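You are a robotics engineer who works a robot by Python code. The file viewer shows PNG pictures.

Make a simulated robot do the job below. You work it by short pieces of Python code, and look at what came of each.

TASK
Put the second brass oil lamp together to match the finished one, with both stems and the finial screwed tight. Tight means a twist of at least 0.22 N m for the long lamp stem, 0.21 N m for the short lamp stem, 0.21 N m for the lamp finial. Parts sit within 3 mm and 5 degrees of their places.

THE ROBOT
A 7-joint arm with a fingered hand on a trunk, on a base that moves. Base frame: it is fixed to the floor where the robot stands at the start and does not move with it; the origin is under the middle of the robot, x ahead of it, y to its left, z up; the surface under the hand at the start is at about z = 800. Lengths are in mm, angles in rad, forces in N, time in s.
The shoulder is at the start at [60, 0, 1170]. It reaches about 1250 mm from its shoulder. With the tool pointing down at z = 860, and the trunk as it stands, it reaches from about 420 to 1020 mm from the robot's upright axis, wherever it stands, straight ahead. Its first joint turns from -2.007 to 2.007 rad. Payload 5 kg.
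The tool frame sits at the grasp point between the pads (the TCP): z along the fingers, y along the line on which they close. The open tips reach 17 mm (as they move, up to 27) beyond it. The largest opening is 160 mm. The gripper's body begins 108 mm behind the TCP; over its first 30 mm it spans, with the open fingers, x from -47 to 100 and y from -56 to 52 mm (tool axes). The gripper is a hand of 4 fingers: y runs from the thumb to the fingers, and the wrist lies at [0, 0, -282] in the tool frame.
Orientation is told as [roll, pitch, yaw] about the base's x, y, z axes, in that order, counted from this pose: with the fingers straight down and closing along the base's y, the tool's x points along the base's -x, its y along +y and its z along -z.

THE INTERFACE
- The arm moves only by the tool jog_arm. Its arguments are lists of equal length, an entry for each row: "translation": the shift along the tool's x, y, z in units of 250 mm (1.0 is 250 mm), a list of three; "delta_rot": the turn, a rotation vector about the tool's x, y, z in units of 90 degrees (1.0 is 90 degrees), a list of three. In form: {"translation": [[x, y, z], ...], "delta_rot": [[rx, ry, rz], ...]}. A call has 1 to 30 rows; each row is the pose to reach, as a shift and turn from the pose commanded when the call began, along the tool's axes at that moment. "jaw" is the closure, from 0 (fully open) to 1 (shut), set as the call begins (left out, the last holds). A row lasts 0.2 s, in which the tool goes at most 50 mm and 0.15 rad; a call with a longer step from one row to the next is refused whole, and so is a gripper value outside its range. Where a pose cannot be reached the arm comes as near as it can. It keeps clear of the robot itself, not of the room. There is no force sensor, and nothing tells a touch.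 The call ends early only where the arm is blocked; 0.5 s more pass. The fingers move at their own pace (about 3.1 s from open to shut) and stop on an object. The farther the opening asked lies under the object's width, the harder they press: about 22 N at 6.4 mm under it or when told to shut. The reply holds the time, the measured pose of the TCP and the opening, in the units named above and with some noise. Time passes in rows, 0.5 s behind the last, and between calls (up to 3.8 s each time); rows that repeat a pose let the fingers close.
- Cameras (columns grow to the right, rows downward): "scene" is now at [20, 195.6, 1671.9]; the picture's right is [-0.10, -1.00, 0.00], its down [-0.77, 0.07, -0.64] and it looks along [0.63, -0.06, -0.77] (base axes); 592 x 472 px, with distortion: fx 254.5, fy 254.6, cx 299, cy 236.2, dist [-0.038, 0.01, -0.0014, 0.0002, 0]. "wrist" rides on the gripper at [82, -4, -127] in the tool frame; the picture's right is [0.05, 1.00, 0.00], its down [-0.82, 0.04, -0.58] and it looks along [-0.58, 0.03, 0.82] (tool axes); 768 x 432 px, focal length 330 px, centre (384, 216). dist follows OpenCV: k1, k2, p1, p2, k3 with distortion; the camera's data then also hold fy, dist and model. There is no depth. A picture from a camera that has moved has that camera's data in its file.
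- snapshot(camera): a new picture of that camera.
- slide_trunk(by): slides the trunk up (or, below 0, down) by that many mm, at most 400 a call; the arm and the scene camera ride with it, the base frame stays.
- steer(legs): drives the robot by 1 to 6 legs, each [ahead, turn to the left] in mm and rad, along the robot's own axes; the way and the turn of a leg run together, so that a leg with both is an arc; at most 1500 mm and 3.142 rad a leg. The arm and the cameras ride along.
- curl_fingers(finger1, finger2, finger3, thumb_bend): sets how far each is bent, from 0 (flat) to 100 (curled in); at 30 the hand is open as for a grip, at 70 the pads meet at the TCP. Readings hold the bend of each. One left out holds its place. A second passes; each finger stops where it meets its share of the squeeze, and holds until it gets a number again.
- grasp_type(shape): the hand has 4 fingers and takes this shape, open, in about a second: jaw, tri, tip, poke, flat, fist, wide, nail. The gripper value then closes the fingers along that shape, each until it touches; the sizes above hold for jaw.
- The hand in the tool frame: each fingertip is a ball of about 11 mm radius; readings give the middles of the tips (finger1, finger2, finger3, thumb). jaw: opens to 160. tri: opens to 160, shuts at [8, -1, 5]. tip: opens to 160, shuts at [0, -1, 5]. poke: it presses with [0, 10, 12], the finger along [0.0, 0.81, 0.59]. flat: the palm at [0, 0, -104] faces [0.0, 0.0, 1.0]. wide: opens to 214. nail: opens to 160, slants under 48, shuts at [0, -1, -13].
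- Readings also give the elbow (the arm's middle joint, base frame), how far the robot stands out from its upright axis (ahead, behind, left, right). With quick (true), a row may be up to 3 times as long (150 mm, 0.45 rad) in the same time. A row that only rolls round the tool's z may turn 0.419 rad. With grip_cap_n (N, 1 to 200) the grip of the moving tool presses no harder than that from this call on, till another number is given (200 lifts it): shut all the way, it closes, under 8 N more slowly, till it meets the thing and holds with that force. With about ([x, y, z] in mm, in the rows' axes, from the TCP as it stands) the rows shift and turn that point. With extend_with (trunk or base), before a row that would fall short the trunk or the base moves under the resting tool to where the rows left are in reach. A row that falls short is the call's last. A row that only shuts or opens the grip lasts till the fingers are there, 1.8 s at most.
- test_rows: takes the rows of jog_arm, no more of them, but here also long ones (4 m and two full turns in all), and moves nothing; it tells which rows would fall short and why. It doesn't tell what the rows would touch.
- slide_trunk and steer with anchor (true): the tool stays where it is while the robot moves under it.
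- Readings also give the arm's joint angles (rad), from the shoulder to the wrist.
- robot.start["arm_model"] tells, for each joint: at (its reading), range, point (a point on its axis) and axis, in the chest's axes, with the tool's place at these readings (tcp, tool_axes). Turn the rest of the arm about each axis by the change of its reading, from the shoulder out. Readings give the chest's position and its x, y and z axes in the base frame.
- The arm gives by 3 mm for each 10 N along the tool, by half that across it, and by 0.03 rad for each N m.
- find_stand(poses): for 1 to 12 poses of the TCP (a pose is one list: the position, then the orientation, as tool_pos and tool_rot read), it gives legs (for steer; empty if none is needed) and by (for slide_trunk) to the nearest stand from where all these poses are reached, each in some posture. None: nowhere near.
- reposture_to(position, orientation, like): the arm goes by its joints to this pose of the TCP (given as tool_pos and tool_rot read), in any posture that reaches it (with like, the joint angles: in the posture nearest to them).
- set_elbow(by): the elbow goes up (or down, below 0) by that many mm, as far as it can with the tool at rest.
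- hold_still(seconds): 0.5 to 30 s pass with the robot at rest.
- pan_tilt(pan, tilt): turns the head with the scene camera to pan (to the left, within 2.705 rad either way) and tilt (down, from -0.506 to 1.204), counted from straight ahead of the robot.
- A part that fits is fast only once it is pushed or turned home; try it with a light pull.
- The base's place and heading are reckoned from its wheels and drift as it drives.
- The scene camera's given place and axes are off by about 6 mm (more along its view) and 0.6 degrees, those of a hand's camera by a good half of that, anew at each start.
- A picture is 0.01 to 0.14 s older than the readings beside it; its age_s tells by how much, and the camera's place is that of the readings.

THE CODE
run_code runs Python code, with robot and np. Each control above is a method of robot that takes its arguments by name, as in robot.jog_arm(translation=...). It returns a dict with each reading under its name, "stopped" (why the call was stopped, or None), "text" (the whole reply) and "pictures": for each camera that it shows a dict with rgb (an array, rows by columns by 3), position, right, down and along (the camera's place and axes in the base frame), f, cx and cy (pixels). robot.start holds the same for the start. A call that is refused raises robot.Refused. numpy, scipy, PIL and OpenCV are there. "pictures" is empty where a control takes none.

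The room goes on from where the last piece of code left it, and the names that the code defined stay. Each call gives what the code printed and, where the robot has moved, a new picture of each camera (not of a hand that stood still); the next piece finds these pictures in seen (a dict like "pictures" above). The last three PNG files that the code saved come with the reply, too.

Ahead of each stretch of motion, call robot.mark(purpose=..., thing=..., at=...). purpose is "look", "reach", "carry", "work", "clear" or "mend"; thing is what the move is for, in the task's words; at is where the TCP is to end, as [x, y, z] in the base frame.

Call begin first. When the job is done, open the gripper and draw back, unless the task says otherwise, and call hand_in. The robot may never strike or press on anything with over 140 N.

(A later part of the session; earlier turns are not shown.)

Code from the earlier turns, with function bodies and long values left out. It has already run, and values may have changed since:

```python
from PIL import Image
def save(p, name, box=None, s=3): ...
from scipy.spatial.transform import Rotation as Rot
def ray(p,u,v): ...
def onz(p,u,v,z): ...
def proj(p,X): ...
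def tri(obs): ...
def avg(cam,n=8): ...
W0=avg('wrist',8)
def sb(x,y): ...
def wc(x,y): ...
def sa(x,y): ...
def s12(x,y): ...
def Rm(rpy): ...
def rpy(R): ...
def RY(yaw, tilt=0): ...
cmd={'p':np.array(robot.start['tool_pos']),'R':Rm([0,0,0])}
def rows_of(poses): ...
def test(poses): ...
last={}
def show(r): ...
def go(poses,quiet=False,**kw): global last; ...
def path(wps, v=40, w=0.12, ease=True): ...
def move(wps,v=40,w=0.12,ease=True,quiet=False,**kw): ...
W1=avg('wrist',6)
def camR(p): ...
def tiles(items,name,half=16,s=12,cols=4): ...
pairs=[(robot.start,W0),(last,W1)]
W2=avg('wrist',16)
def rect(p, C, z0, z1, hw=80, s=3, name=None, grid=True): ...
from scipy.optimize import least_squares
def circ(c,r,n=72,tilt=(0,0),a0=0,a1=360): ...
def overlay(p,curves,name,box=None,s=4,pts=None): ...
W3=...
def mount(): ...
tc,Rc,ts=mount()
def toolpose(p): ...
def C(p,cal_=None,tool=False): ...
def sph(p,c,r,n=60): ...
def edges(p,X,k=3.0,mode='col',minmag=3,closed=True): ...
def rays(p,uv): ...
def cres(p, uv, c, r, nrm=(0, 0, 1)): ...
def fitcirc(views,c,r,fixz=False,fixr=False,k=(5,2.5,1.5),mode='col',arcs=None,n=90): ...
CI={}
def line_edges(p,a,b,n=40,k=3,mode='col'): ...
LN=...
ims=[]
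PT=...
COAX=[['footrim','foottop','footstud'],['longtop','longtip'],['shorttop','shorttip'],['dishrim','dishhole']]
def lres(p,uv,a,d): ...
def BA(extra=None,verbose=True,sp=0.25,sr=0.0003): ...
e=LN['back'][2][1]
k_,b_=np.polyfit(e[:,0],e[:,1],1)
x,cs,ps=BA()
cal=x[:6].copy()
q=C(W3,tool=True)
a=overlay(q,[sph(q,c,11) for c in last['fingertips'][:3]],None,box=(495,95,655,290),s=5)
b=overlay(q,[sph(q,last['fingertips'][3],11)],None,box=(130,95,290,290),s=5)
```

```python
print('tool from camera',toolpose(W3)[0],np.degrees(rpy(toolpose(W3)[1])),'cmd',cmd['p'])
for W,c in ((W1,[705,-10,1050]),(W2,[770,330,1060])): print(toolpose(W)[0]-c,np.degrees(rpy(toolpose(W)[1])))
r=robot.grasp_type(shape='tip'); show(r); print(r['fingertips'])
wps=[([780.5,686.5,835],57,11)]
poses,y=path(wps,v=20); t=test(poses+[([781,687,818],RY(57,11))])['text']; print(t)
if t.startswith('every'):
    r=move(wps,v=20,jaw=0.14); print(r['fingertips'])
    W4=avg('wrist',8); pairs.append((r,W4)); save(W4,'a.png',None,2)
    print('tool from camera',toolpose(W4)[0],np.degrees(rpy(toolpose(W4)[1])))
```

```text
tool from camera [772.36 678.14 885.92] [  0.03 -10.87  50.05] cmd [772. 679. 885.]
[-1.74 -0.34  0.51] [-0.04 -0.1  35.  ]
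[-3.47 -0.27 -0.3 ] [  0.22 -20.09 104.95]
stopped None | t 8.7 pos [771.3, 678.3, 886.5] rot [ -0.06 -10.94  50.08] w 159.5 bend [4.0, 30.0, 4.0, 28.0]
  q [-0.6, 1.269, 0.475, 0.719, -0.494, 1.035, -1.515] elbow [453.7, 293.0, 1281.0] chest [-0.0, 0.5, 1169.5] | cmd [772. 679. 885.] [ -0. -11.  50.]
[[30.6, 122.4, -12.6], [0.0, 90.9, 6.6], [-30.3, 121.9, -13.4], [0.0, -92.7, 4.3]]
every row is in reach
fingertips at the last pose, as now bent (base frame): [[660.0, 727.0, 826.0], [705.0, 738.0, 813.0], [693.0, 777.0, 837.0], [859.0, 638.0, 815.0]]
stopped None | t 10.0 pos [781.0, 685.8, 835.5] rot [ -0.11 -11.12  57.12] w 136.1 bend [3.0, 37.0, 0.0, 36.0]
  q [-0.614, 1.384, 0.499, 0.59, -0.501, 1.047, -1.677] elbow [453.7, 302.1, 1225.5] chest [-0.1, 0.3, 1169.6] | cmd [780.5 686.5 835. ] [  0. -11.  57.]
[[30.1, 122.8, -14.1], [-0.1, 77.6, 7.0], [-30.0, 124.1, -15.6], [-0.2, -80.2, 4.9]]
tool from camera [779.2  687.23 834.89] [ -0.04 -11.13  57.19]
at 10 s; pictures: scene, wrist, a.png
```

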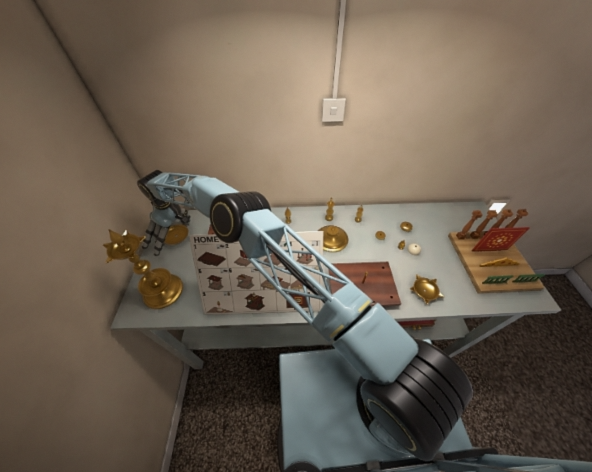

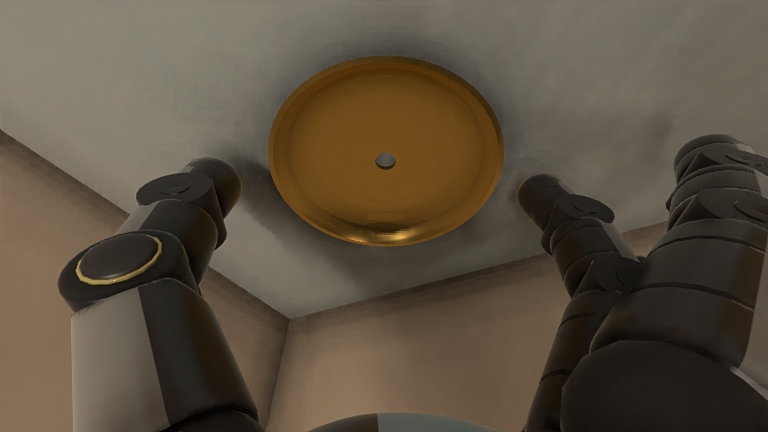

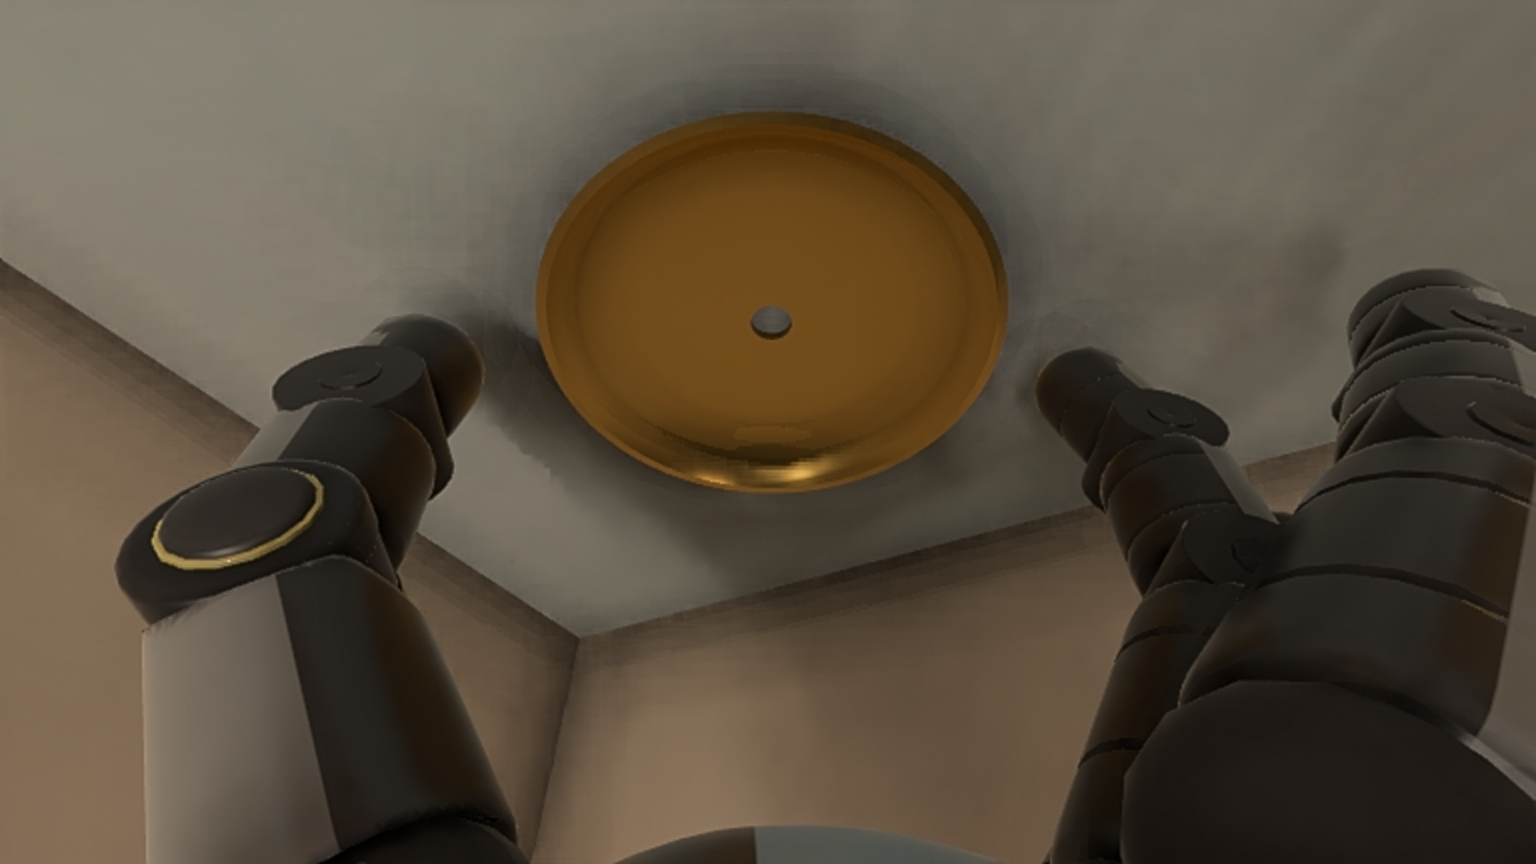

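```python
def addcirc(key,W,mode='gold',k=(3,1.5),n=72,arcs=None,c=None):
    x0=CI[key][0] if c is None else c
    x,E,m=fitcirc([C(W)],x0[:3],x0[3],fixz=True,k=k,mode=mode,n=n,arcs=[arcs])
    if key in CI: CI[key][1].append((W,E[0]))
    else: CI[key]=(x,[(W,E[0])])
    return x,m
def upd(x,cs):
    global cal; cal=x[:6].copy()
    for k in cs: CI[k]=(cs[k].copy(),CI[k][1])
upd(x,cs)
print(addcirc('dishrim',W4),addcirc('dishhole',W4,n=24))
LN['back'].append((W4,line_edges(W4,(4,131),(120,210)))); LN['back'].append((W4,line_edges(W4,(215,272),(284,316),20)))
LN['left'].append((W4,line_edges(W4,(298,317),(540,255))))
x,cs,ps=BA(); upd(x,cs)
```

```text
(array([780.75, 691.14, 808.63,  59.97]), 0.17197795901209634) (array([779.9 , 690.41, 796.68,   5.01]), 0.13968007972143132)
cal [ 0.71 -2.23  1.72] [-0.36  0.11  0.2 ] sd [0.65 1.03 2.69] [0.07 0.04 0.08] table [795.33 908.57   0.05 806.49  -0.  ] 2.5243197547686123 cost 149.08006286341353
  dishrim [781.48 687.37 809.55  58.33]
  dishhole [781.12 687.25 797.19   4.96]
  footrim [698.29  -1.5  798.7   73.73]
  foottop [698.33  -1.61 853.66  24.8 ]
  longtop [823.64 -10.51 887.27  17.33]
  shorttop [ 799.97 -144.41  861.08   14.01]
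  footstud [698.35  -1.51 868.96]
  longtip [823.66 -10.54 922.22]
  shorttip [ 799.97 -144.4   887.61]
  redhole [672.23 199.87 830.55]
  cardcorner [562.96  78.67 797.33]
  red1 [661.85 128.05 795.3 ]
{'dishrim0': 0.72, 'dishrim1': 0.44, 'dishrim2': 0.39, 'dishhole0': 0.54, 'dishhole1': 0.52, 'dishhole2': 0.48, 'footrim3': 0.25, 'footrim4': 0.16, 'foottop3': 0.71, 'foottop4': 0.47, 'longtop3': 0.65, 'longtop4': 0.88, 'shorttop3': 0.74, 'shorttop4': 0.96, 'footstud3': 0.44, 'footstud4': 0.89, 'longtip3': 0.66, 'longtip4': 0.14, 'shorttip3': 0.13, 'shorttip4': 0.13, 'redhole3': 0.01, 'redhole4': 0.01, 'cardcorner3': 0.01, 'cardcorner4': 0.01, 'red13': 0.44, 'red14': 0.43, 'back0': 0.28, 'back1': 0.14, 'back2': 0.19, 'back3': 0.07, 'back4': 0.07, 'back5': 0.12, 'back6': 0.07, 'back7': 0.24, 'back8': 0.08, 'back9': 0.07, 'left0': 0.19, 'left1': 0.21, 'left2': 0.19, 'left3': 0.1, 'coax': 0.85, 'prior': 1.41}
[[ 0.14  0.55  0.86  0.39 -0.16  0.02]
 [-3.56  1.09  0.7   0.25  0.7   0.24]
 [ 3.07 -4.13 -5.12 -0.58 -0.18 -0.23]
 [ 0.8  -0.07  0.35 -0.29 -0.48  0.28]
 [-0.95  0.07 -0.3   0.17  0.42 -0.41]]
at 10 s; pictures: none, as the robot has not moved
```

```python
W4b=avg('wrist',6)
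for W in (W4,seen['wrist'],W4b):
    print(W['position'],W['along']*1000,W.get('age_s'),fitcirc([C(W)],CI['dishhole'][0][:3],5,fixz=True,n=24,k=(3,1.5),mode='gold')[1][0].mean(0))
am=robot.start['arm_model']
def fk(q):
    R=np.eye(3);t=np.zeros(3)
    for i in range(7):
        a=np.array(am['axis'][i]);a/=np.linalg.norm(a);p=np.array(am['point'][i]);Ri=Rot.from_rotvec(a*(q[i]-am['at'][i])).as_matrix()
        t=t+R@(p-Ri@p);R=R@Ri
    return R@np.array(am['tcp'])+t, R@np.array(am['tool_axes']).T
for r,W in pairs:
    p,R=fk(r['joint angles']); A=np.array(r['chest axes']).T
    print('fk',A@p+r['chest position'],'read',np.array(r['tool_pos']),'cam',toolpose(W)[0], np.degrees(rpy(A@R)),np.degrees(r['tool_rot']),np.degrees(rpy(toolpose(W)[1])))
```

```text
[725.3 597.  943.6] [ 368.   623.8 -689.5] 0.055 [385.24 159.73]
[725.3 597.  943.6] [ 368.   623.8 -689.5] 0.055 [385.23 159.75]
[725.3 597.  943.6] [ 368.   623.8 -689.5] 0.055 [385.25 159.74]
fk [ 624.35 -138.27 1095.59] read [ 623.8 -139.4 1095.1] cam [ 622.46 -140.38 1094.94] [-0.01 -0.08 -0.01] [ 0.    0.   -0.06] [-0.02  0.01 -0.07]
fk [ 703.01   -9.2  1050.63] read [ 701.8  -11.  1049.5] cam [ 703.26  -10.34 1050.51] [-0.01 -0.02 35.05] [-0.11 -0.17 34.89] [-0.04 -0.1  35.  ]
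fk [ 768.63  331.27 1059.7 ] read [ 768.6  330.4 1060.3] cam [ 766.53  329.73 1059.7 ] [  0.17 -20.07 105.01] [  0.23 -20.17 104.97] [  0.22 -20.09 104.95]
fk [771.03 679.21 886.52] read [771.6 678.6 886.2] cam [772.36 678.14 885.92] [ -0.01 -10.85  50.09] [  0.06 -10.71  50.13] [  0.03 -10.87  50.05]
fk [779.66 686.29 833.84] read [781.  685.8 835.5] cam [779.2  687.23 834.89] [ -0.11 -11.04  57.17] [ -0.11 -11.12  57.12] [ -0.04 -11.13  57.19]
at 10 s; pictures: none, as the robot has not moved
```

```python
def fkw(r):
    p,R=fk(r['joint angles']); A=Rot.from_matrix(np.array(r['chest axes']).T).as_matrix()
    return A@p+r['chest position'], Rot.from_matrix(A@R).as_matrix()
def campose(p):
    R=Rot.from_matrix(camR(p)@Rc.T).as_matrix(); return p['position']-R@tc,R
fkoff=np.zeros(3)
def fuse(r,W=None):
    p,R=fkw(r); Ps=[p+fkoff,np.array(r['tool_pos'])]; Rs=[R,Rm(r['tool_rot'])]; w=[2,1]; wr=[2,1]
    if W is not None:
        a,b=campose(W); Ps.append(a); Rs.append(b); w.append(1); wr.append(2)
    return np.average(Ps,0,w), Rot.from_matrix(np.array(Rs)).mean(wr).as_matrix()
def refuse():
    global tc,Rc,fkoff
    fkoff=np.mean([np.array(r['tool_pos'])-fkw(r)[0] for r,W in pairs],0)*len(pairs)/(len(pairs)+2)
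    for r,W in pairs: W['P'],W['Rt']=fuse(r,W)
def toolpose(p):
    return (p['P'],p['Rt']) if 'P' in p else campose(p)
pairs[2]=(pairs[2][0],W2)
refuse(); print(fkoff)
x,cs,ps=BA(sp=.45,sr=.0006); upd(x,cs)
def look(n=6,name=None):
    W=avg('wrist',n); pairs.append((last,W)); W['P'],W['Rt']=fuse(last,W)
    print('fused',W['P'],np.degrees(rpy(W['Rt'])),'-cmd',W['P']-cmd['p'])
    if name: save(W,name,None,2)
    return W
print([W['P'] for r,W in pairs])
```

```text
[ 0.02 -0.7   0.05]
cal [-1.33 -2.96  1.21] [-0.36  0.16  0.19] sd [0.84 1.2  2.56] [0.07 0.05 0.08] table [796.88 910.02   0.05 806.98   0.  ] 2.5104258398950767 cost 129.27624548451035
  dishrim [782.94 688.02 811.22  58.15]
  dishhole [782.58 687.89 798.9    4.94]
  footrim [700.08  -1.59 801.15  73.38]
  foottop [700.12  -1.7  855.92  24.68]
  longtop [824.81 -10.54 889.37  17.24]
  shorttop [ 801.17 -143.77  863.5    13.93]
  footstud [700.14  -1.6  871.15]
  longtip [824.82 -10.57 924.17]
  shorttip [ 801.18 -143.76  889.89]
  redhole [674.2  199.23 832.39]
  cardcorner [565.34  78.31 799.56]
  red1 [663.92 127.85 796.88]
{'dishrim0': 0.69, 'dishrim1': 0.43, 'dishrim2': 0.38, 'dishhole0': 0.59, 'dishhole1': 0.5, 'dishhole2': 0.49, 'footrim3': 0.25, 'footrim4': 0.16, 'foottop3': 0.71, 'foottop4': 0.47, 'longtop3': 0.65, 'longtop4': 0.88, 'shorttop3': 0.74, 'shorttop4': 0.96, 'footstud3': 0.43, 'footstud4': 0.89, 'longtip3': 0.69, 'longtip4': 0.17, 'shorttip3': 0.15, 'shorttip4': 0.16, 'redhole3': 0.14, 'redhole4': 0.16, 'cardcorner3': 0.07, 'cardcorner4': 0.08, 'red13': 0.33, 'red14': 0.36, 'back0': 0.23, 'back1': 0.12, 'back2': 0.1, 'back3': 0.07, 'back4': 0.08, 'back5': 0.11, 'back6': 0.06, 'back7': 0.08, 'back8': 0.06, 'back9': 0.14, 'left0': 0.21, 'left1': 0.22, 'left2': 0.17, 'left3': 0.14, 'coax':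 0.85, 'prior': 0.5}
[[-0.42  0.16  0.18 -0.34  0.    0.37]
 [-0.15  0.04  0.5   0.13  0.26  0.06]
 [ 0.3  -0.19 -1.07  0.25 -0.05 -0.15]
 [-0.39  0.38 -0.47 -0.11  0.41  0.42]
 [ 0.71 -0.4   0.74  0.01 -0.64 -0.68]]
[array([ 623.75, -139.43, 1095.33]), array([ 702.78,  -10.29, 1050.34]), array([ 768.11,  330.32, 1059.87]), array([771.51, 678.44, 886.31]), array([779.89, 686.05, 834.54])]
at 10 s; pictures: none, as the robot has not moved
```

```python
r=move([([782.2,687.3,817.3],57,11)],v=7)
def grip(jaw,n=1,quiet=False,**kw):
    r=go([(cmd['p'],cmd['R'])]*n,quiet=quiet,jaw=jaw,**kw)
    if not quiet: print('  tips',r['fingertips'])
    return r
r=grip(1.0)
W5=look(name='a.png')
```

```text
stopped None | t 11.2 pos [780.7, 687.9, 817.5] rot [ -0.11 -11.06  57.01] w 136.4 bend [1.0, 36.0, 2.0, 36.0]
  q [-0.623, 1.417, 0.497, 0.553, -0.499, 1.045, -1.684] elbow [450.4, 309.4, 1209.0] chest [0.1, 0.5, 1169.6] | cmd [782.2 687.3 817.3] [  0. -11.  57.]
stopped None | t 12.2 pos [780.6, 689.6, 817.1] rot [ -0.11 -11.17  57.01] w 121.2 bend [1.0, 40.0, 3.0, 38.0]
  q [-0.623, 1.415, 0.497, 0.555, -0.497, 1.045, -1.684] elbow [450.4, 309.4, 1209.0] chest [-0.1, 0.4, 1169.5] | cmd [782.2 687.3 817.3] [  0. -11.  57.]
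  tips [[29.8, 124.4, -15.2], [-0.3, 69.6, 6.0], [-30.8, 121.3, -12.3], [0.5, -74.9, 4.1]]
fused [780.41 688.81 818.14] [  0.03 -11.15  57.05] -cmd [-1.79  1.51  0.84]
at 12 s; pictures: scene, wrist, a.png
```

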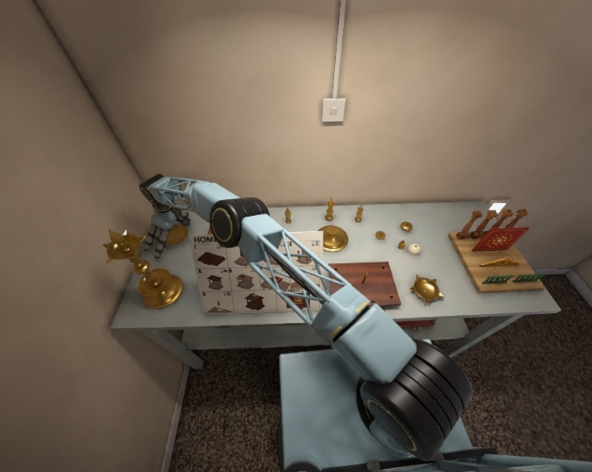

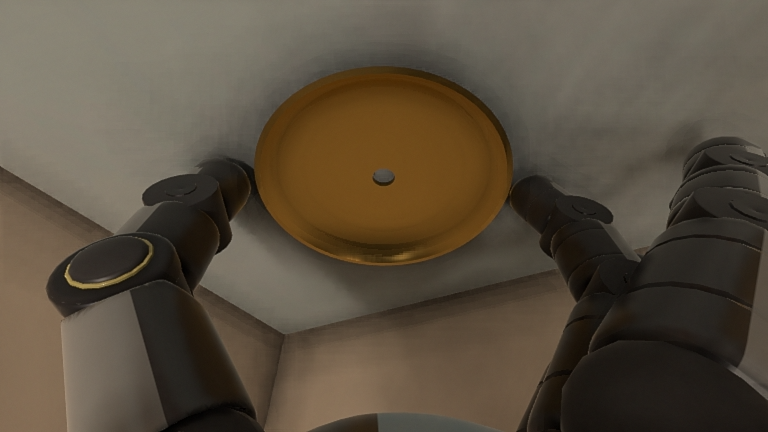

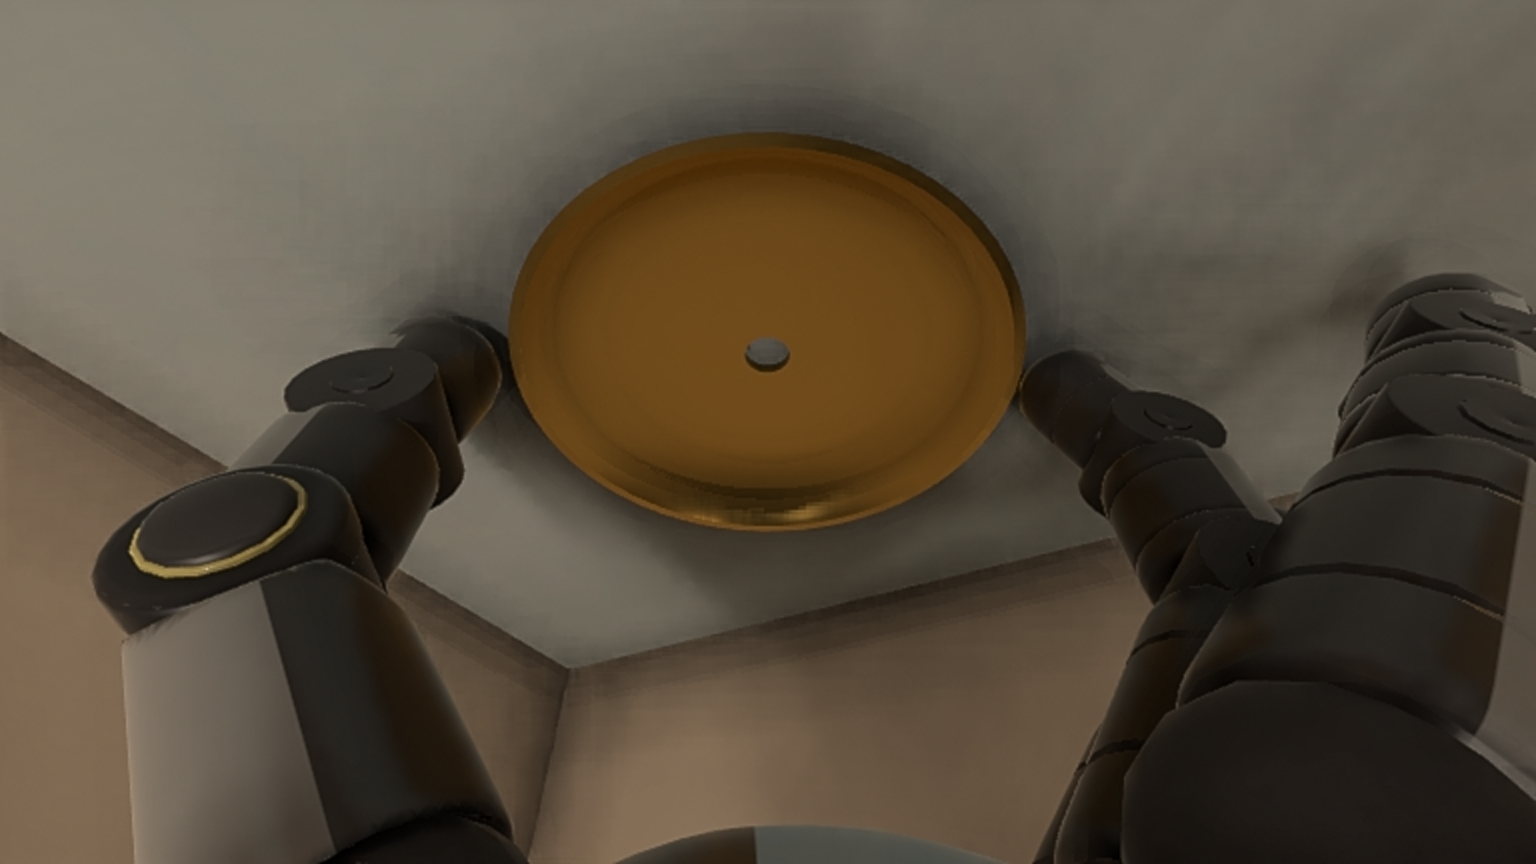

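```python
W5b=avg('wrist',8)
def bright(W,g=.6):
    q=dict(W); q['rgb']=(255*(W['rgb']/255.)**g).astype(np.uint8); return q
a=overlay(bright(W5b),[],None,box=(190,135,290,235),s=8); b=overlay(bright(W5b),[],None,box=(480,135,580,235),s=8)
Image.fromarray(np.hstack([a,b])).save('a.png')
print(W5b['position'],W5['position'])
for W in (W5,W5b):
    print(fitcirc([C(W,tool=False)],CI['dishrim'][0][:3],CI['dishrim'][0][3],fixr=True,mode='gold')[0::2])
```

```text
[726.4 597.8 927.5] [726.4 597.8 927.5]
(array([782.61, 687.98, 812.22,  58.15]), 0.2686448924836942)
(array([782.43, 687.25, 812.81,  58.15]), 0.2728981777822588)
at 12 s; pictures: a.png
```

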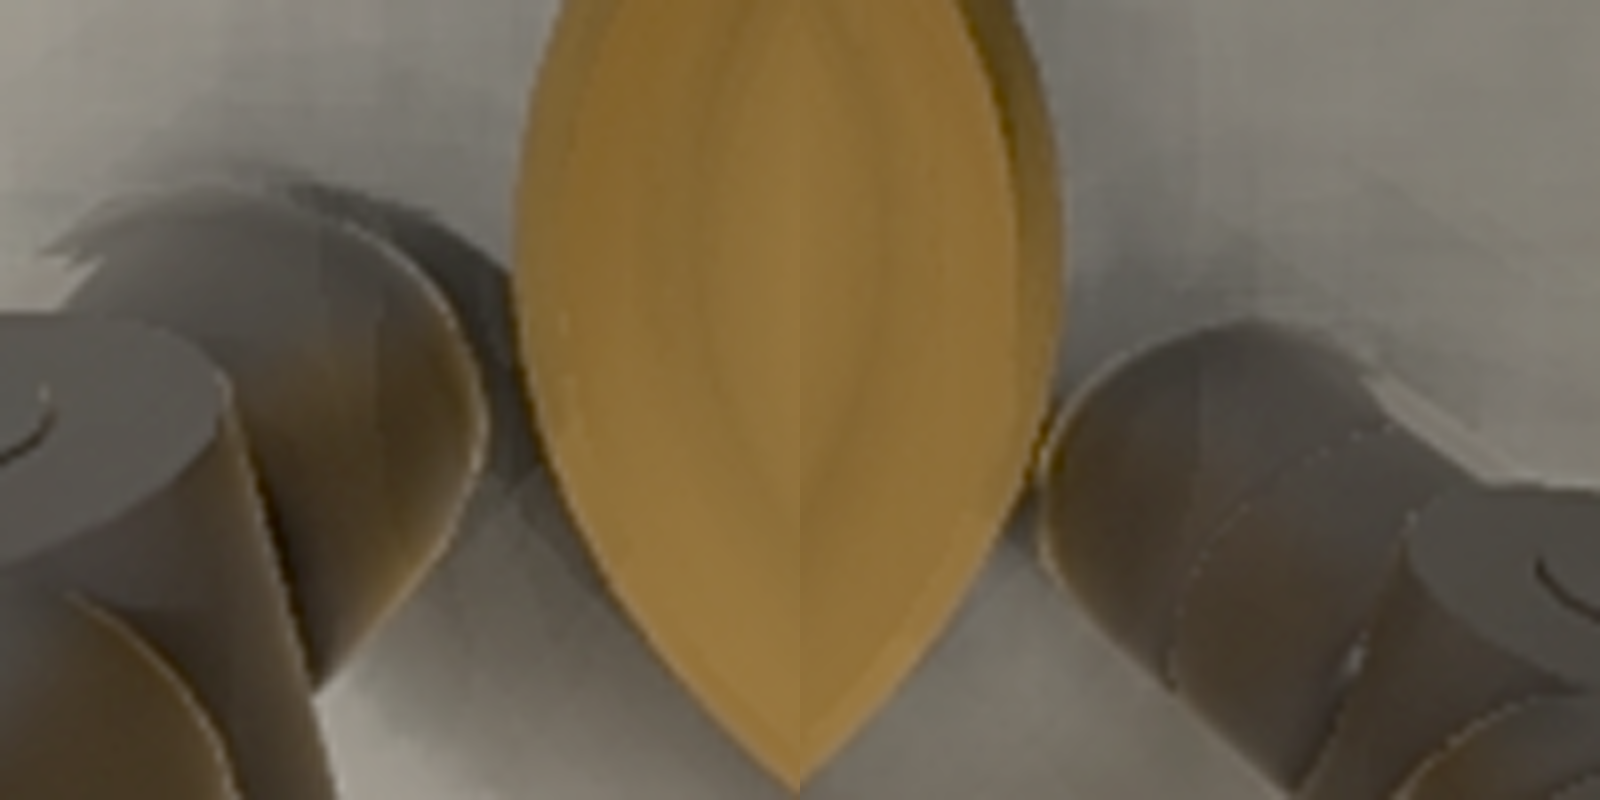

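```python
p=cmd['p']+[0,0,1.6]
r=go([(p,cmd['R'])]*3,jaw=1.0); print(r['fingertips'])
W5=look()
a=overlay(bright(W5),[],None,box=(190,135,290,235),s=8); b=overlay(bright(W5),[],None,box=(480,135,580,235),s=8)
Image.fromarray(np.hstack([a,b])).save('a.png')
```

```text
stopped None | t 13.3 pos [781.0, 688.1, 819.6] rot [ -0.11 -11.17  57.07] w 105.7 bend [10.0, 44.0, 10.0, 43.0]
  q [-0.623, 1.414, 0.496, 0.557, -0.499, 1.045, -1.682] elbow [452.1, 307.2, 1209.6] chest [-0.1, 0.5, 1169.5] | cmd [782.2 687.3 818.9] [  0. -11.  57.]
[[29.9, 115.8, -7.8], [-0.2, 61.9, 5.2], [-30.7, 114.5, -5.9], [-0.4, -68.7, 3.5]]
fused [780.7  688.23 818.74] [ -0.12 -11.13  57.06] -cmd [-1.5   0.93 -0.16]
at 13 s; pictures: scene, wrist, a.png
```

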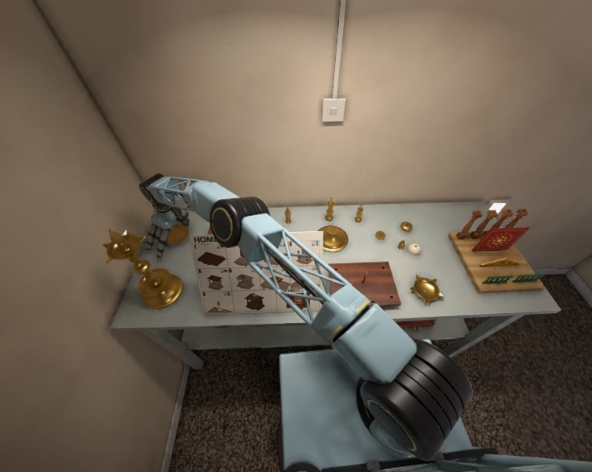

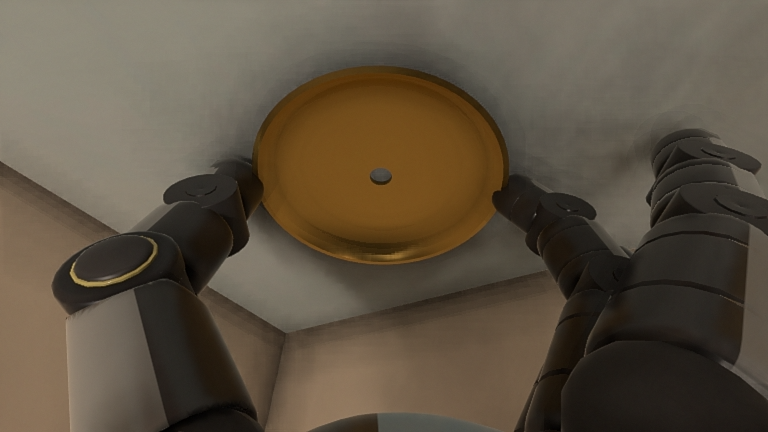

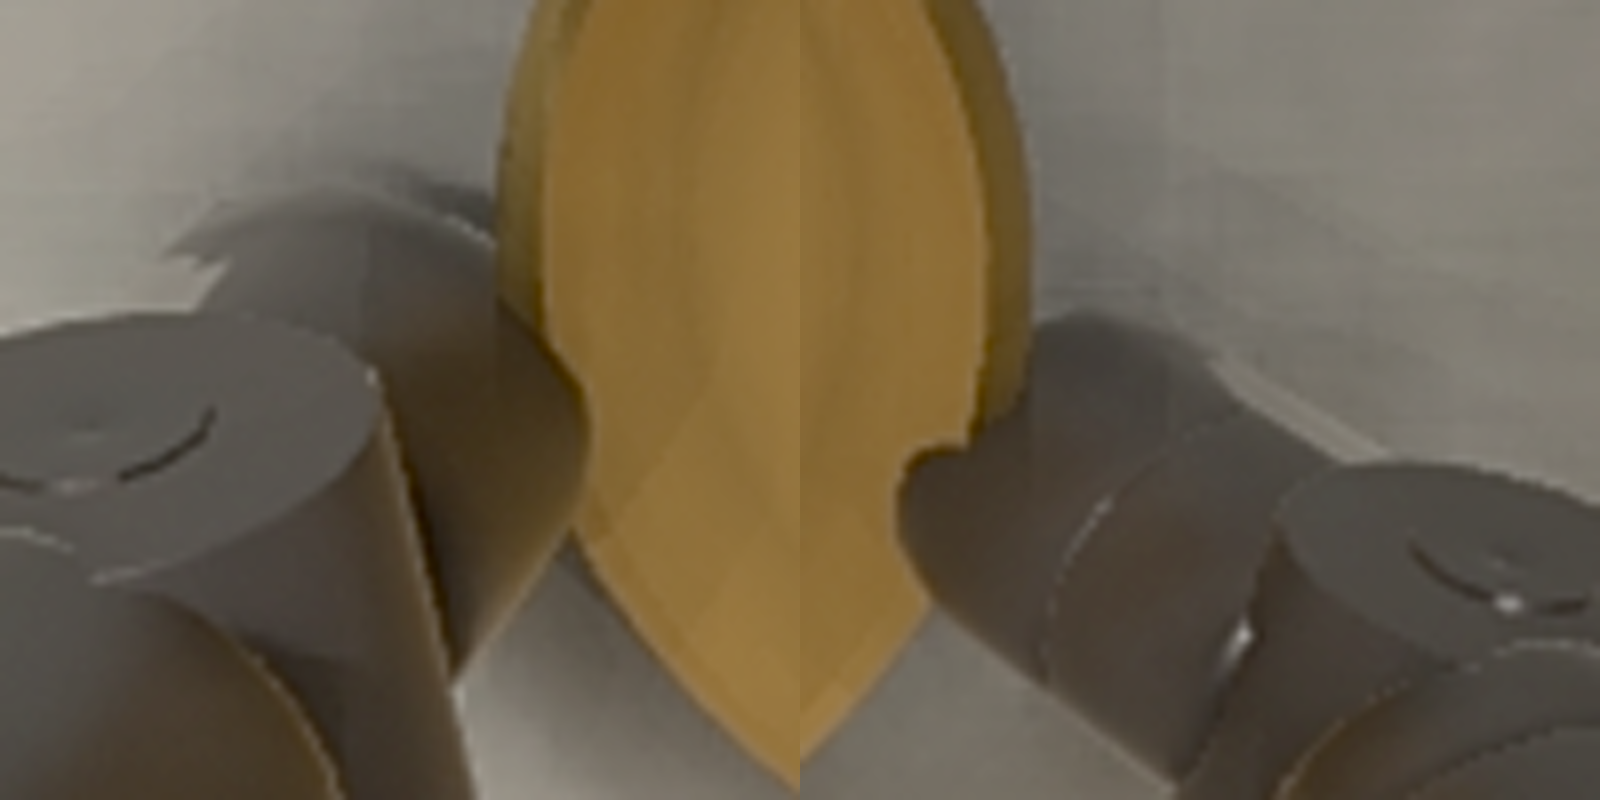

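```python
robot.mark(purpose='carry',thing='drip dish onto the lamp foot',at=[699,-2,875])
r=move([([781,686,850],57,11)],v=8); print(r['fingertips'])
W6=look(name='a.png')
def fitheld(W,c,r,k=(6,3,1.5),mode='gold',arcs=None,fixr=True,n=90,tl=(0,0)):
    q=C(W); x=np.array([*c,*tl,r],float)
    for kk in k:
        E=np.vstack([edges(q,circ(x[:3],x[5],max(6,int(n*(a1-a0)/360)),tilt=x[3:5],a0=a0,a1=a1),kk,mode,closed=(a1-a0>=360)) for a0,a1 in (arcs or [(0,360)])])
        f=lambda y: np.r_[cres(q,E,y[:3],y[5],Rot.from_rotvec([y[3],y[4],0]).apply([0,0,1])),(y[5]-r)*(100 if fixr else .01)]
        s=least_squares(f,x,loss='soft_l1',f_scale=.3); x=s.x
    return x,E,float(np.median(np.abs(s.fun)))
def intool(W,X): 
    P,R=toolpose(W); return R.T@(np.array(X)-P)
for W in (W5,W6):
    x_,E,m=fitheld(W,W['P']+[2,-1,-7],58.15,arcs=[(-10,125),(170,305)]); print(x_[:3],np.degrees(x_[3:5]),m,intool(W,x_[:3]))
```

```text
stopped None | t 14.9 pos [781.2, 686.7, 849.6] rot [ -0.34 -11.29  57.07] w 24.1 bend [27.0, 71.0, 18.0, 63.0]
  q [-0.616, 1.365, 0.494, 0.592, -0.496, 1.059, -1.676] elbow [454.5, 303.7, 1234.2] chest [0.1, 0.5, 1169.5] | cmd [781. 686. 850.] [  0. -11.  57.]
[[30.2, 93.8, 4.5], [-0.1, 9.5, 1.4], [-29.2, 103.5, 2.3], [-0.2, -23.9, 1.8]]
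fused [781.32 686.74 850.12] [ -0.32 -11.2   57.15] -cmd [0.32 0.74 0.12]
[784.5  687.09 811.26] [0.87 0.46] 0.0899121047696244 [ 0.36 -3.79  7.56]
[762.04 555.35 932.25] [-5.79 43.53] 0.06536019841722222 [ 102.58  -55.66 -103.72]
at 15 s; pictures: scene, wrist, a.png
```

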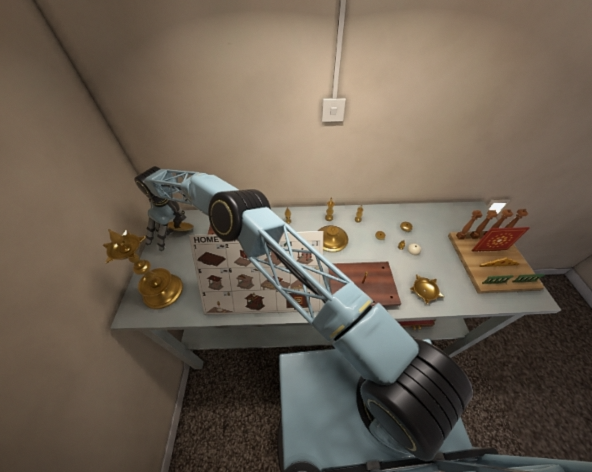

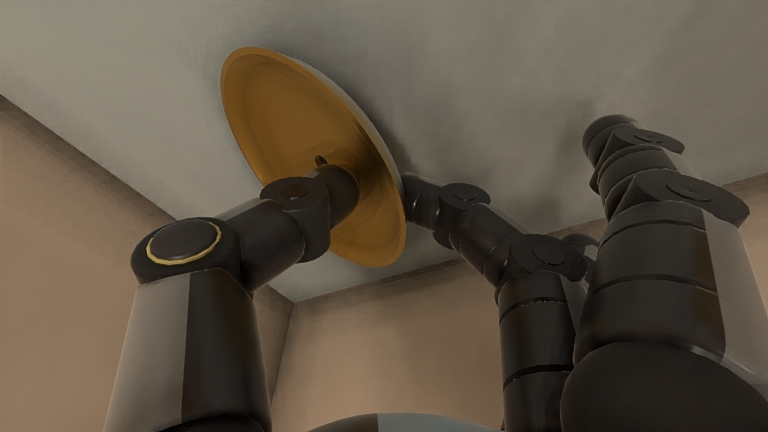

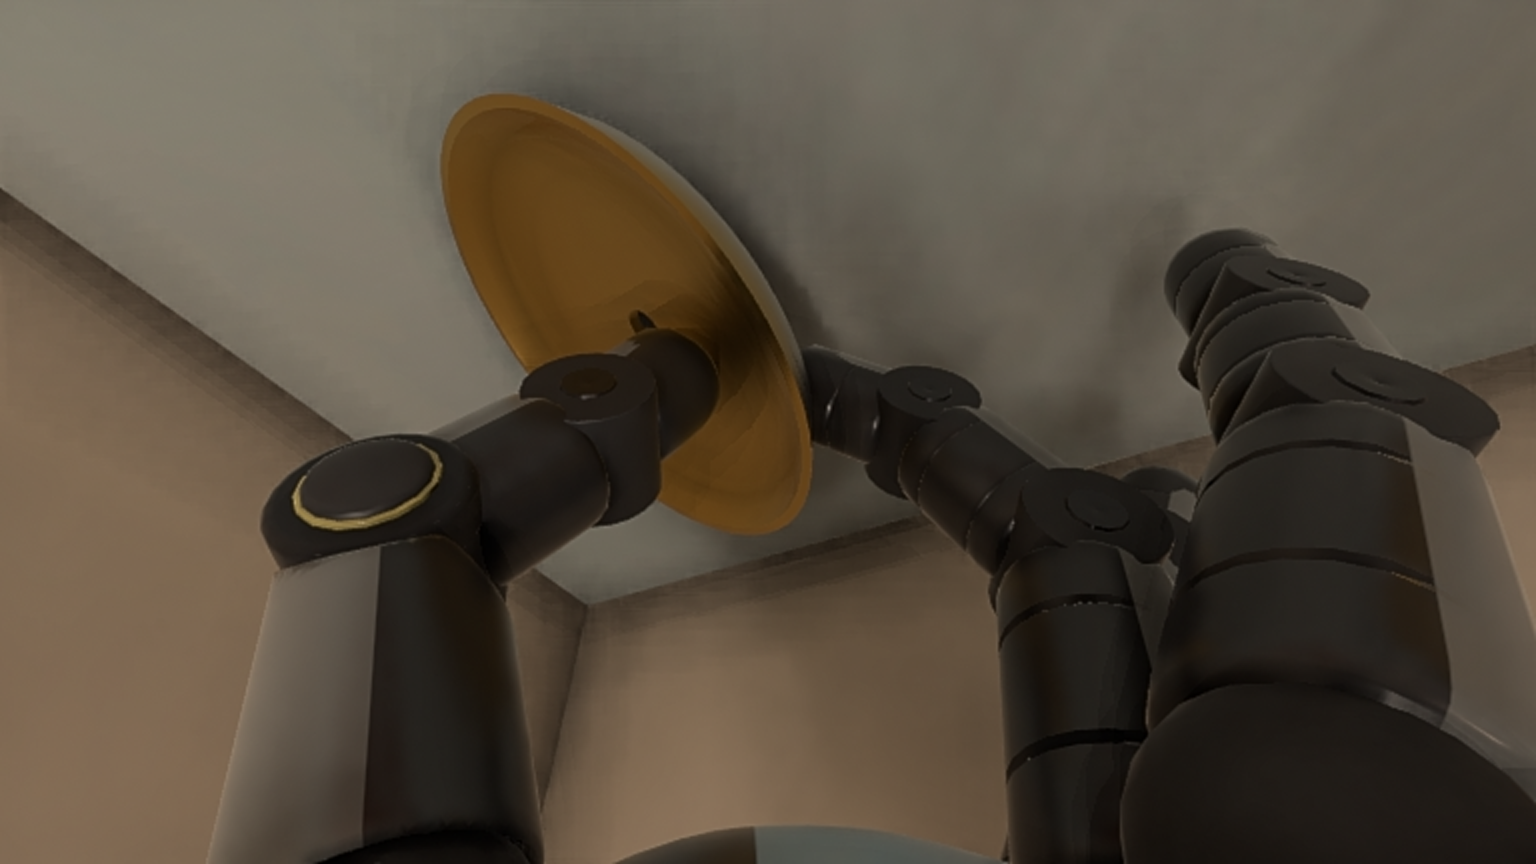

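```python
W6b=avg('wrist',8); print(W6b['position'],W6['position'], np.abs(W6b['rgb'].astype(float)-W6['rgb']).mean())
pts=np.array([wc(*p) for p in [(500,95),(455,115),(441,165),(452,235),(485,305),(522,368),(665,503),(715,527),(760,534),(797,515),(811,465),(805,400),(775,325),(725,245),(660,175),(590,125),(545,103)]])
q=C(W6); best=None
yt=W6['Rt'][:,1]; xt=np.cross(yt,[0,0,1])
t0=xt*np.radians(55)
for sg in (1,-1):
    f=lambda y: cres(q,pts,y[:3],58.15,Rot.from_rotvec([y[3],y[4],0]).apply([0,0,1]))
    s=least_squares(f,[790,680,845,*(sg*t0[:2])],loss='soft_l1'); print(s.x[:3],np.degrees(s.x[3:]),s.cost)
    if best is None or s.cost<best.cost: best=s
y=best.x; X=circ(y[:3],58.15,90,tilt=y[3:5]); n=Rot.from_rotvec([y[3],y[4],0]).apply([0,0,1])
print('lowest',X[X[:,2].argmin()],'highest',X[X[:,2].argmax()],'normal',n,'in tool',W6['Rt'].T@n,intool(W6,y[:3]),intool(W6,X[X[:,2].argmin()]))
overlay(bright(q),[X],'a.png',box=(180,30,500,290),s=4)
save(seen['scene'],'b.png',(130,190,220,270),10)
```

```text
[727.1 596.8 959.4] [727.1 596.8 959.4] 1.3982747395833333
[801.81 678.82 827.96] [23.77 54.2 ] 108.3869042659005
[798.82 666.42 826.56] [-121.47  797.57] 3.0753420514074414
lowest [802.17 666.25 768.5 ] highest [795.48 666.59 884.61] normal [0.99 0.15 0.06] in tool [-0.66 -0.75  0.08] [ 12.   -25.61  21.78] [ 21.64 -28.19  79.07]
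at 15 s; pictures: a.png, b.png
```

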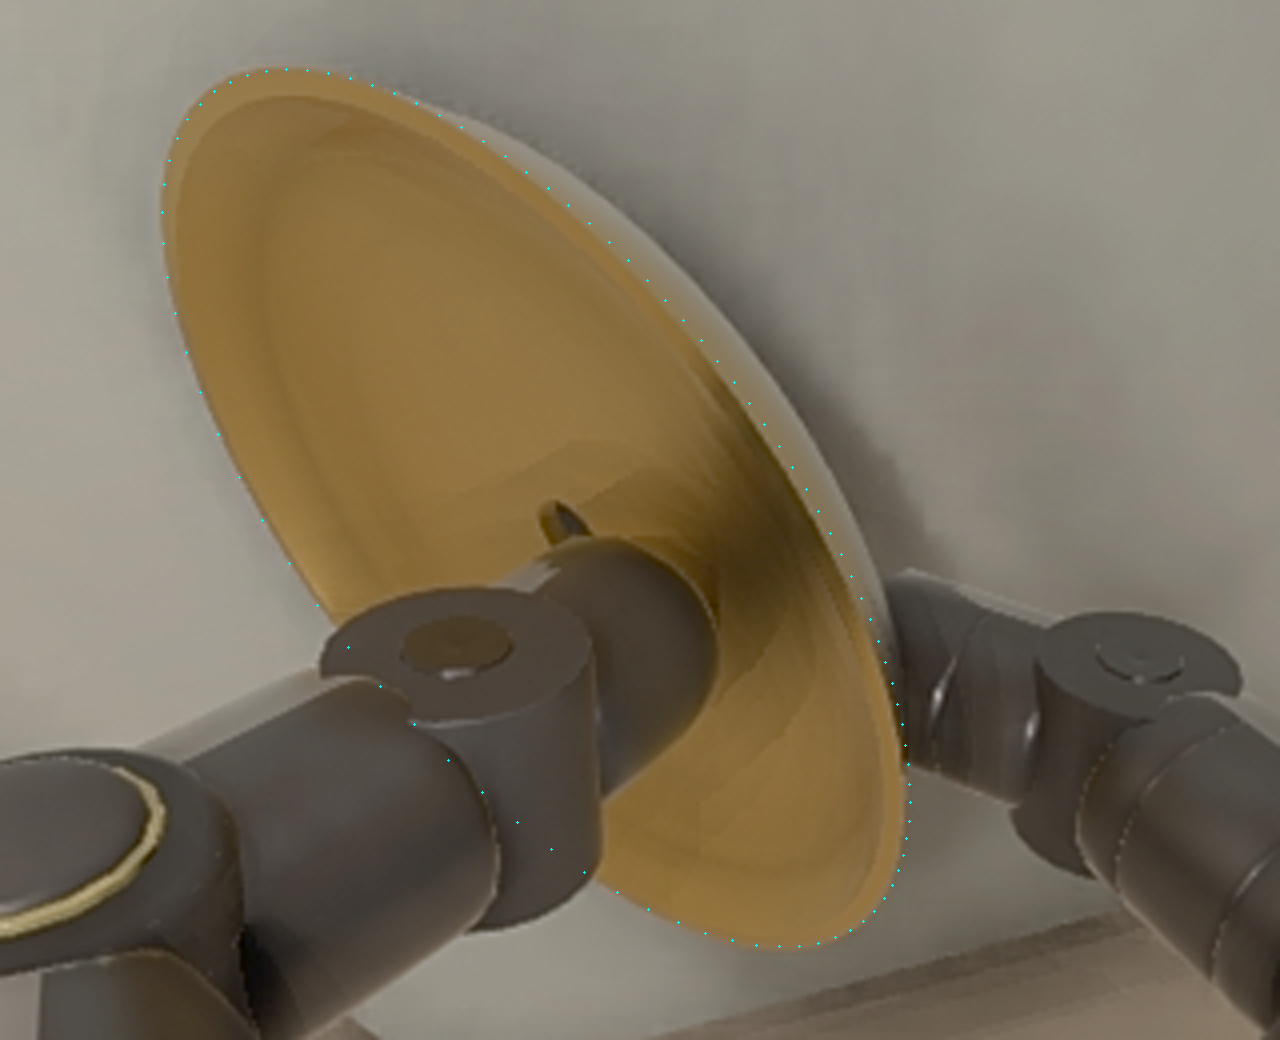

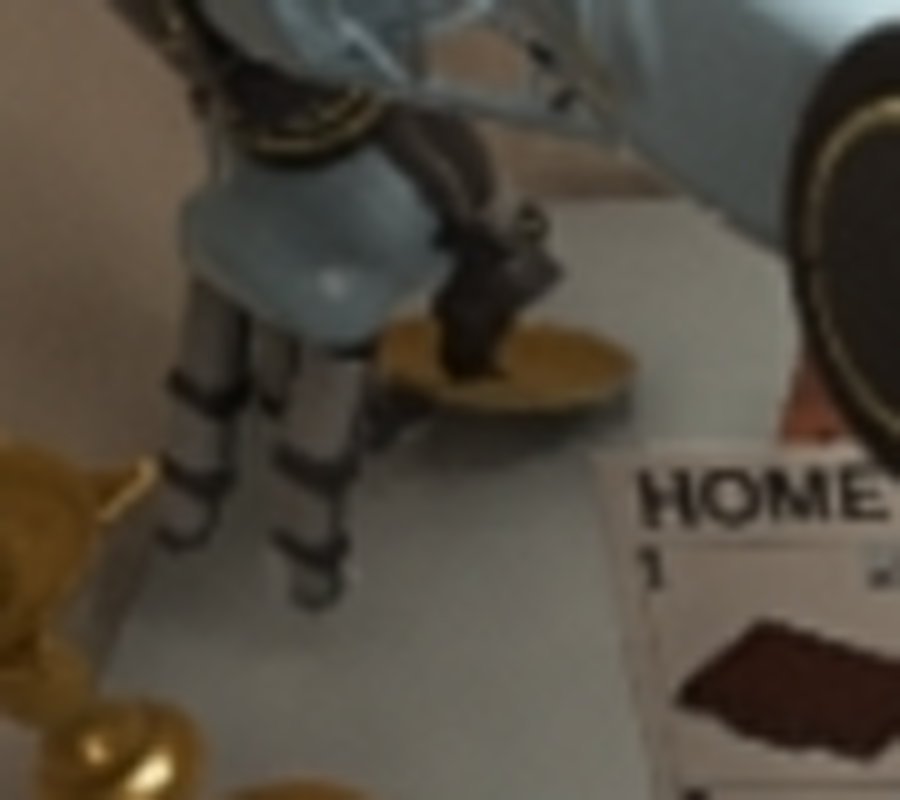

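```python
def nrm(a,b): return Rot.from_rotvec([a,b,0]).apply([0,0,1])
for th in (30,45):
    t0=np.cross([0,0,1],-yt)*np.radians(th)
    f=lambda y: cres(q,pts,y[:3],58.15,nrm(y[3],y[4]))
    s=least_squares(f,[798,668,832,*t0[:2]],loss='soft_l1',x_scale=[1,1,1,.02,.02],bounds=([700,600,780,-1,-1],[850,750,900,1,1])); print(s.x[:3],np.degrees(s.x[3:]),s.cost)
y=s.x; X=circ(y[:3],58.15,90,tilt=y[3:5]); n=nrm(*y[3:])
print('lowest',X[X[:,2].argmin()],'highest',X[X[:,2].argmax()],'normal',n,'in tool',W6['Rt'].T@n,intool(W6,y[:3]),intool(W6,X[X[:,2].argmin()]))
for t in last['fingertips']:
    P=W6['P']+W6['Rt']@t; d=P-y[:3]; print(P,'above rim plane',d@n,'radial',np.linalg.norm(d-n*(d@n)))
overlay(bright(q),[X],'a.png',box=(180,30,500,290),s=3)
```

```text
[813.96 665.36 835.08] [15.8  33.09] 3.0526742934637285
[813.96 665.36 835.08] [15.8  33.09] 3.0526742934633875
lowest [856.71 646.66 800.37] highest [771.22 684.05 869.79] normal [ 0.54 -0.26  0.8 ] in tool [-0.23 -0.6  -0.77] [  3.17 -38.94  14.92] [  2.57 -84.79  50.68]
[687.   713.54 839.32] above rim plane -77.41240934814407 radial 111.65597815307058
[773.55 692.21 848.71] above rim plane -17.75604727619187 radial 47.167072415024805
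[710.22 767.41 852.96] above rim plane -67.82147633440383 radial 129.98792880243067
[801.69 674.21 848.52] above rim plane 1.88526202354067 radial 20.151586042121462
at 15 s; pictures: a.png
```

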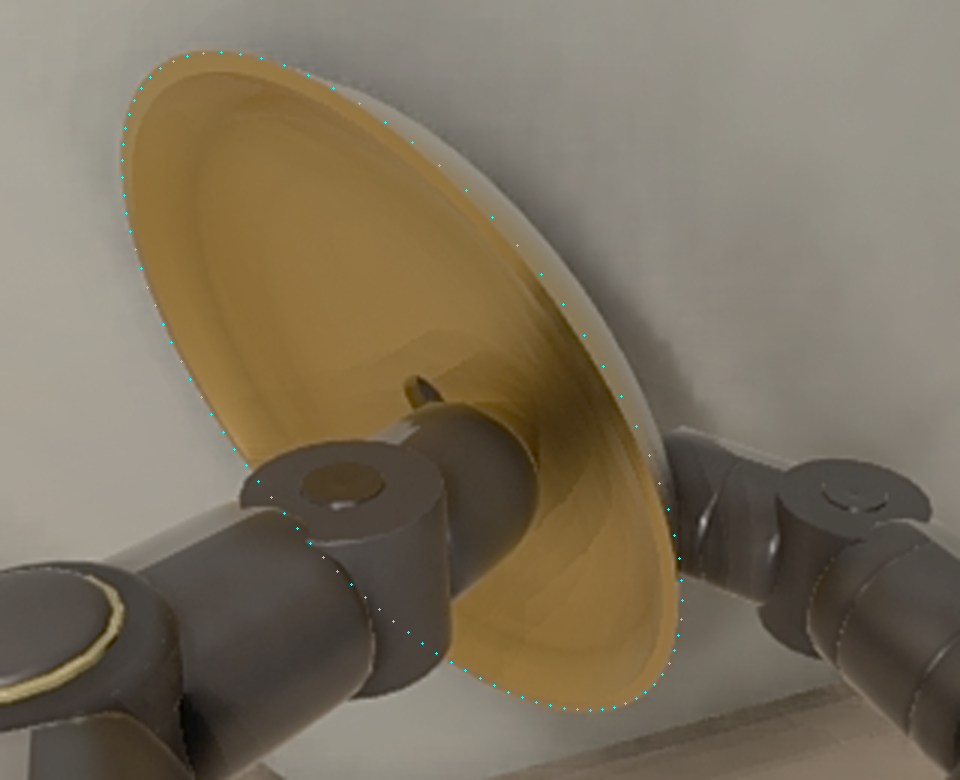

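```python
print(W6['age_s'])
robot.mark(purpose='mend',thing='drip dish, laid flat again',at=[782,686,831])
p0=cmd['p'].copy(); R=cmd['R']
zs=[850,849.5,847,843,839,835,832,831,831,831,831]
r=go([(np.array([p0[0],p0[1],z]),R) for z in zs],jaw=0.1); print(r['fingertips'])
W7=look(name='a.png')
```

```text
0.043
stopped None | t 19.6 pos [780.7, 687.8, 830.8] rot [ -0.11 -11.17  57.07] w 144.9 bend [2.0, 34.0, 1.0, 34.0]
  q [-0.62, 1.393, 0.492, 0.578, -0.494, 1.045, -1.679] elbow [454.6, 306.1, 1220.0] chest [-0.0, 0.5, 1169.5] | cmd [781. 686. 831.] [  0. -11.  57.]
[[30.6, 124.3, -15.5], [0.4, 82.5, 6.2], [-30.1, 124.3, -14.8], [-0.9, -85.1, 4.9]]
fused [779.96 687.43 830.06] [ -0.12 -11.13  57.12] -cmd [-1.04  1.43 -0.94]
at 20 s; pictures: scene, wrist, a.png
```

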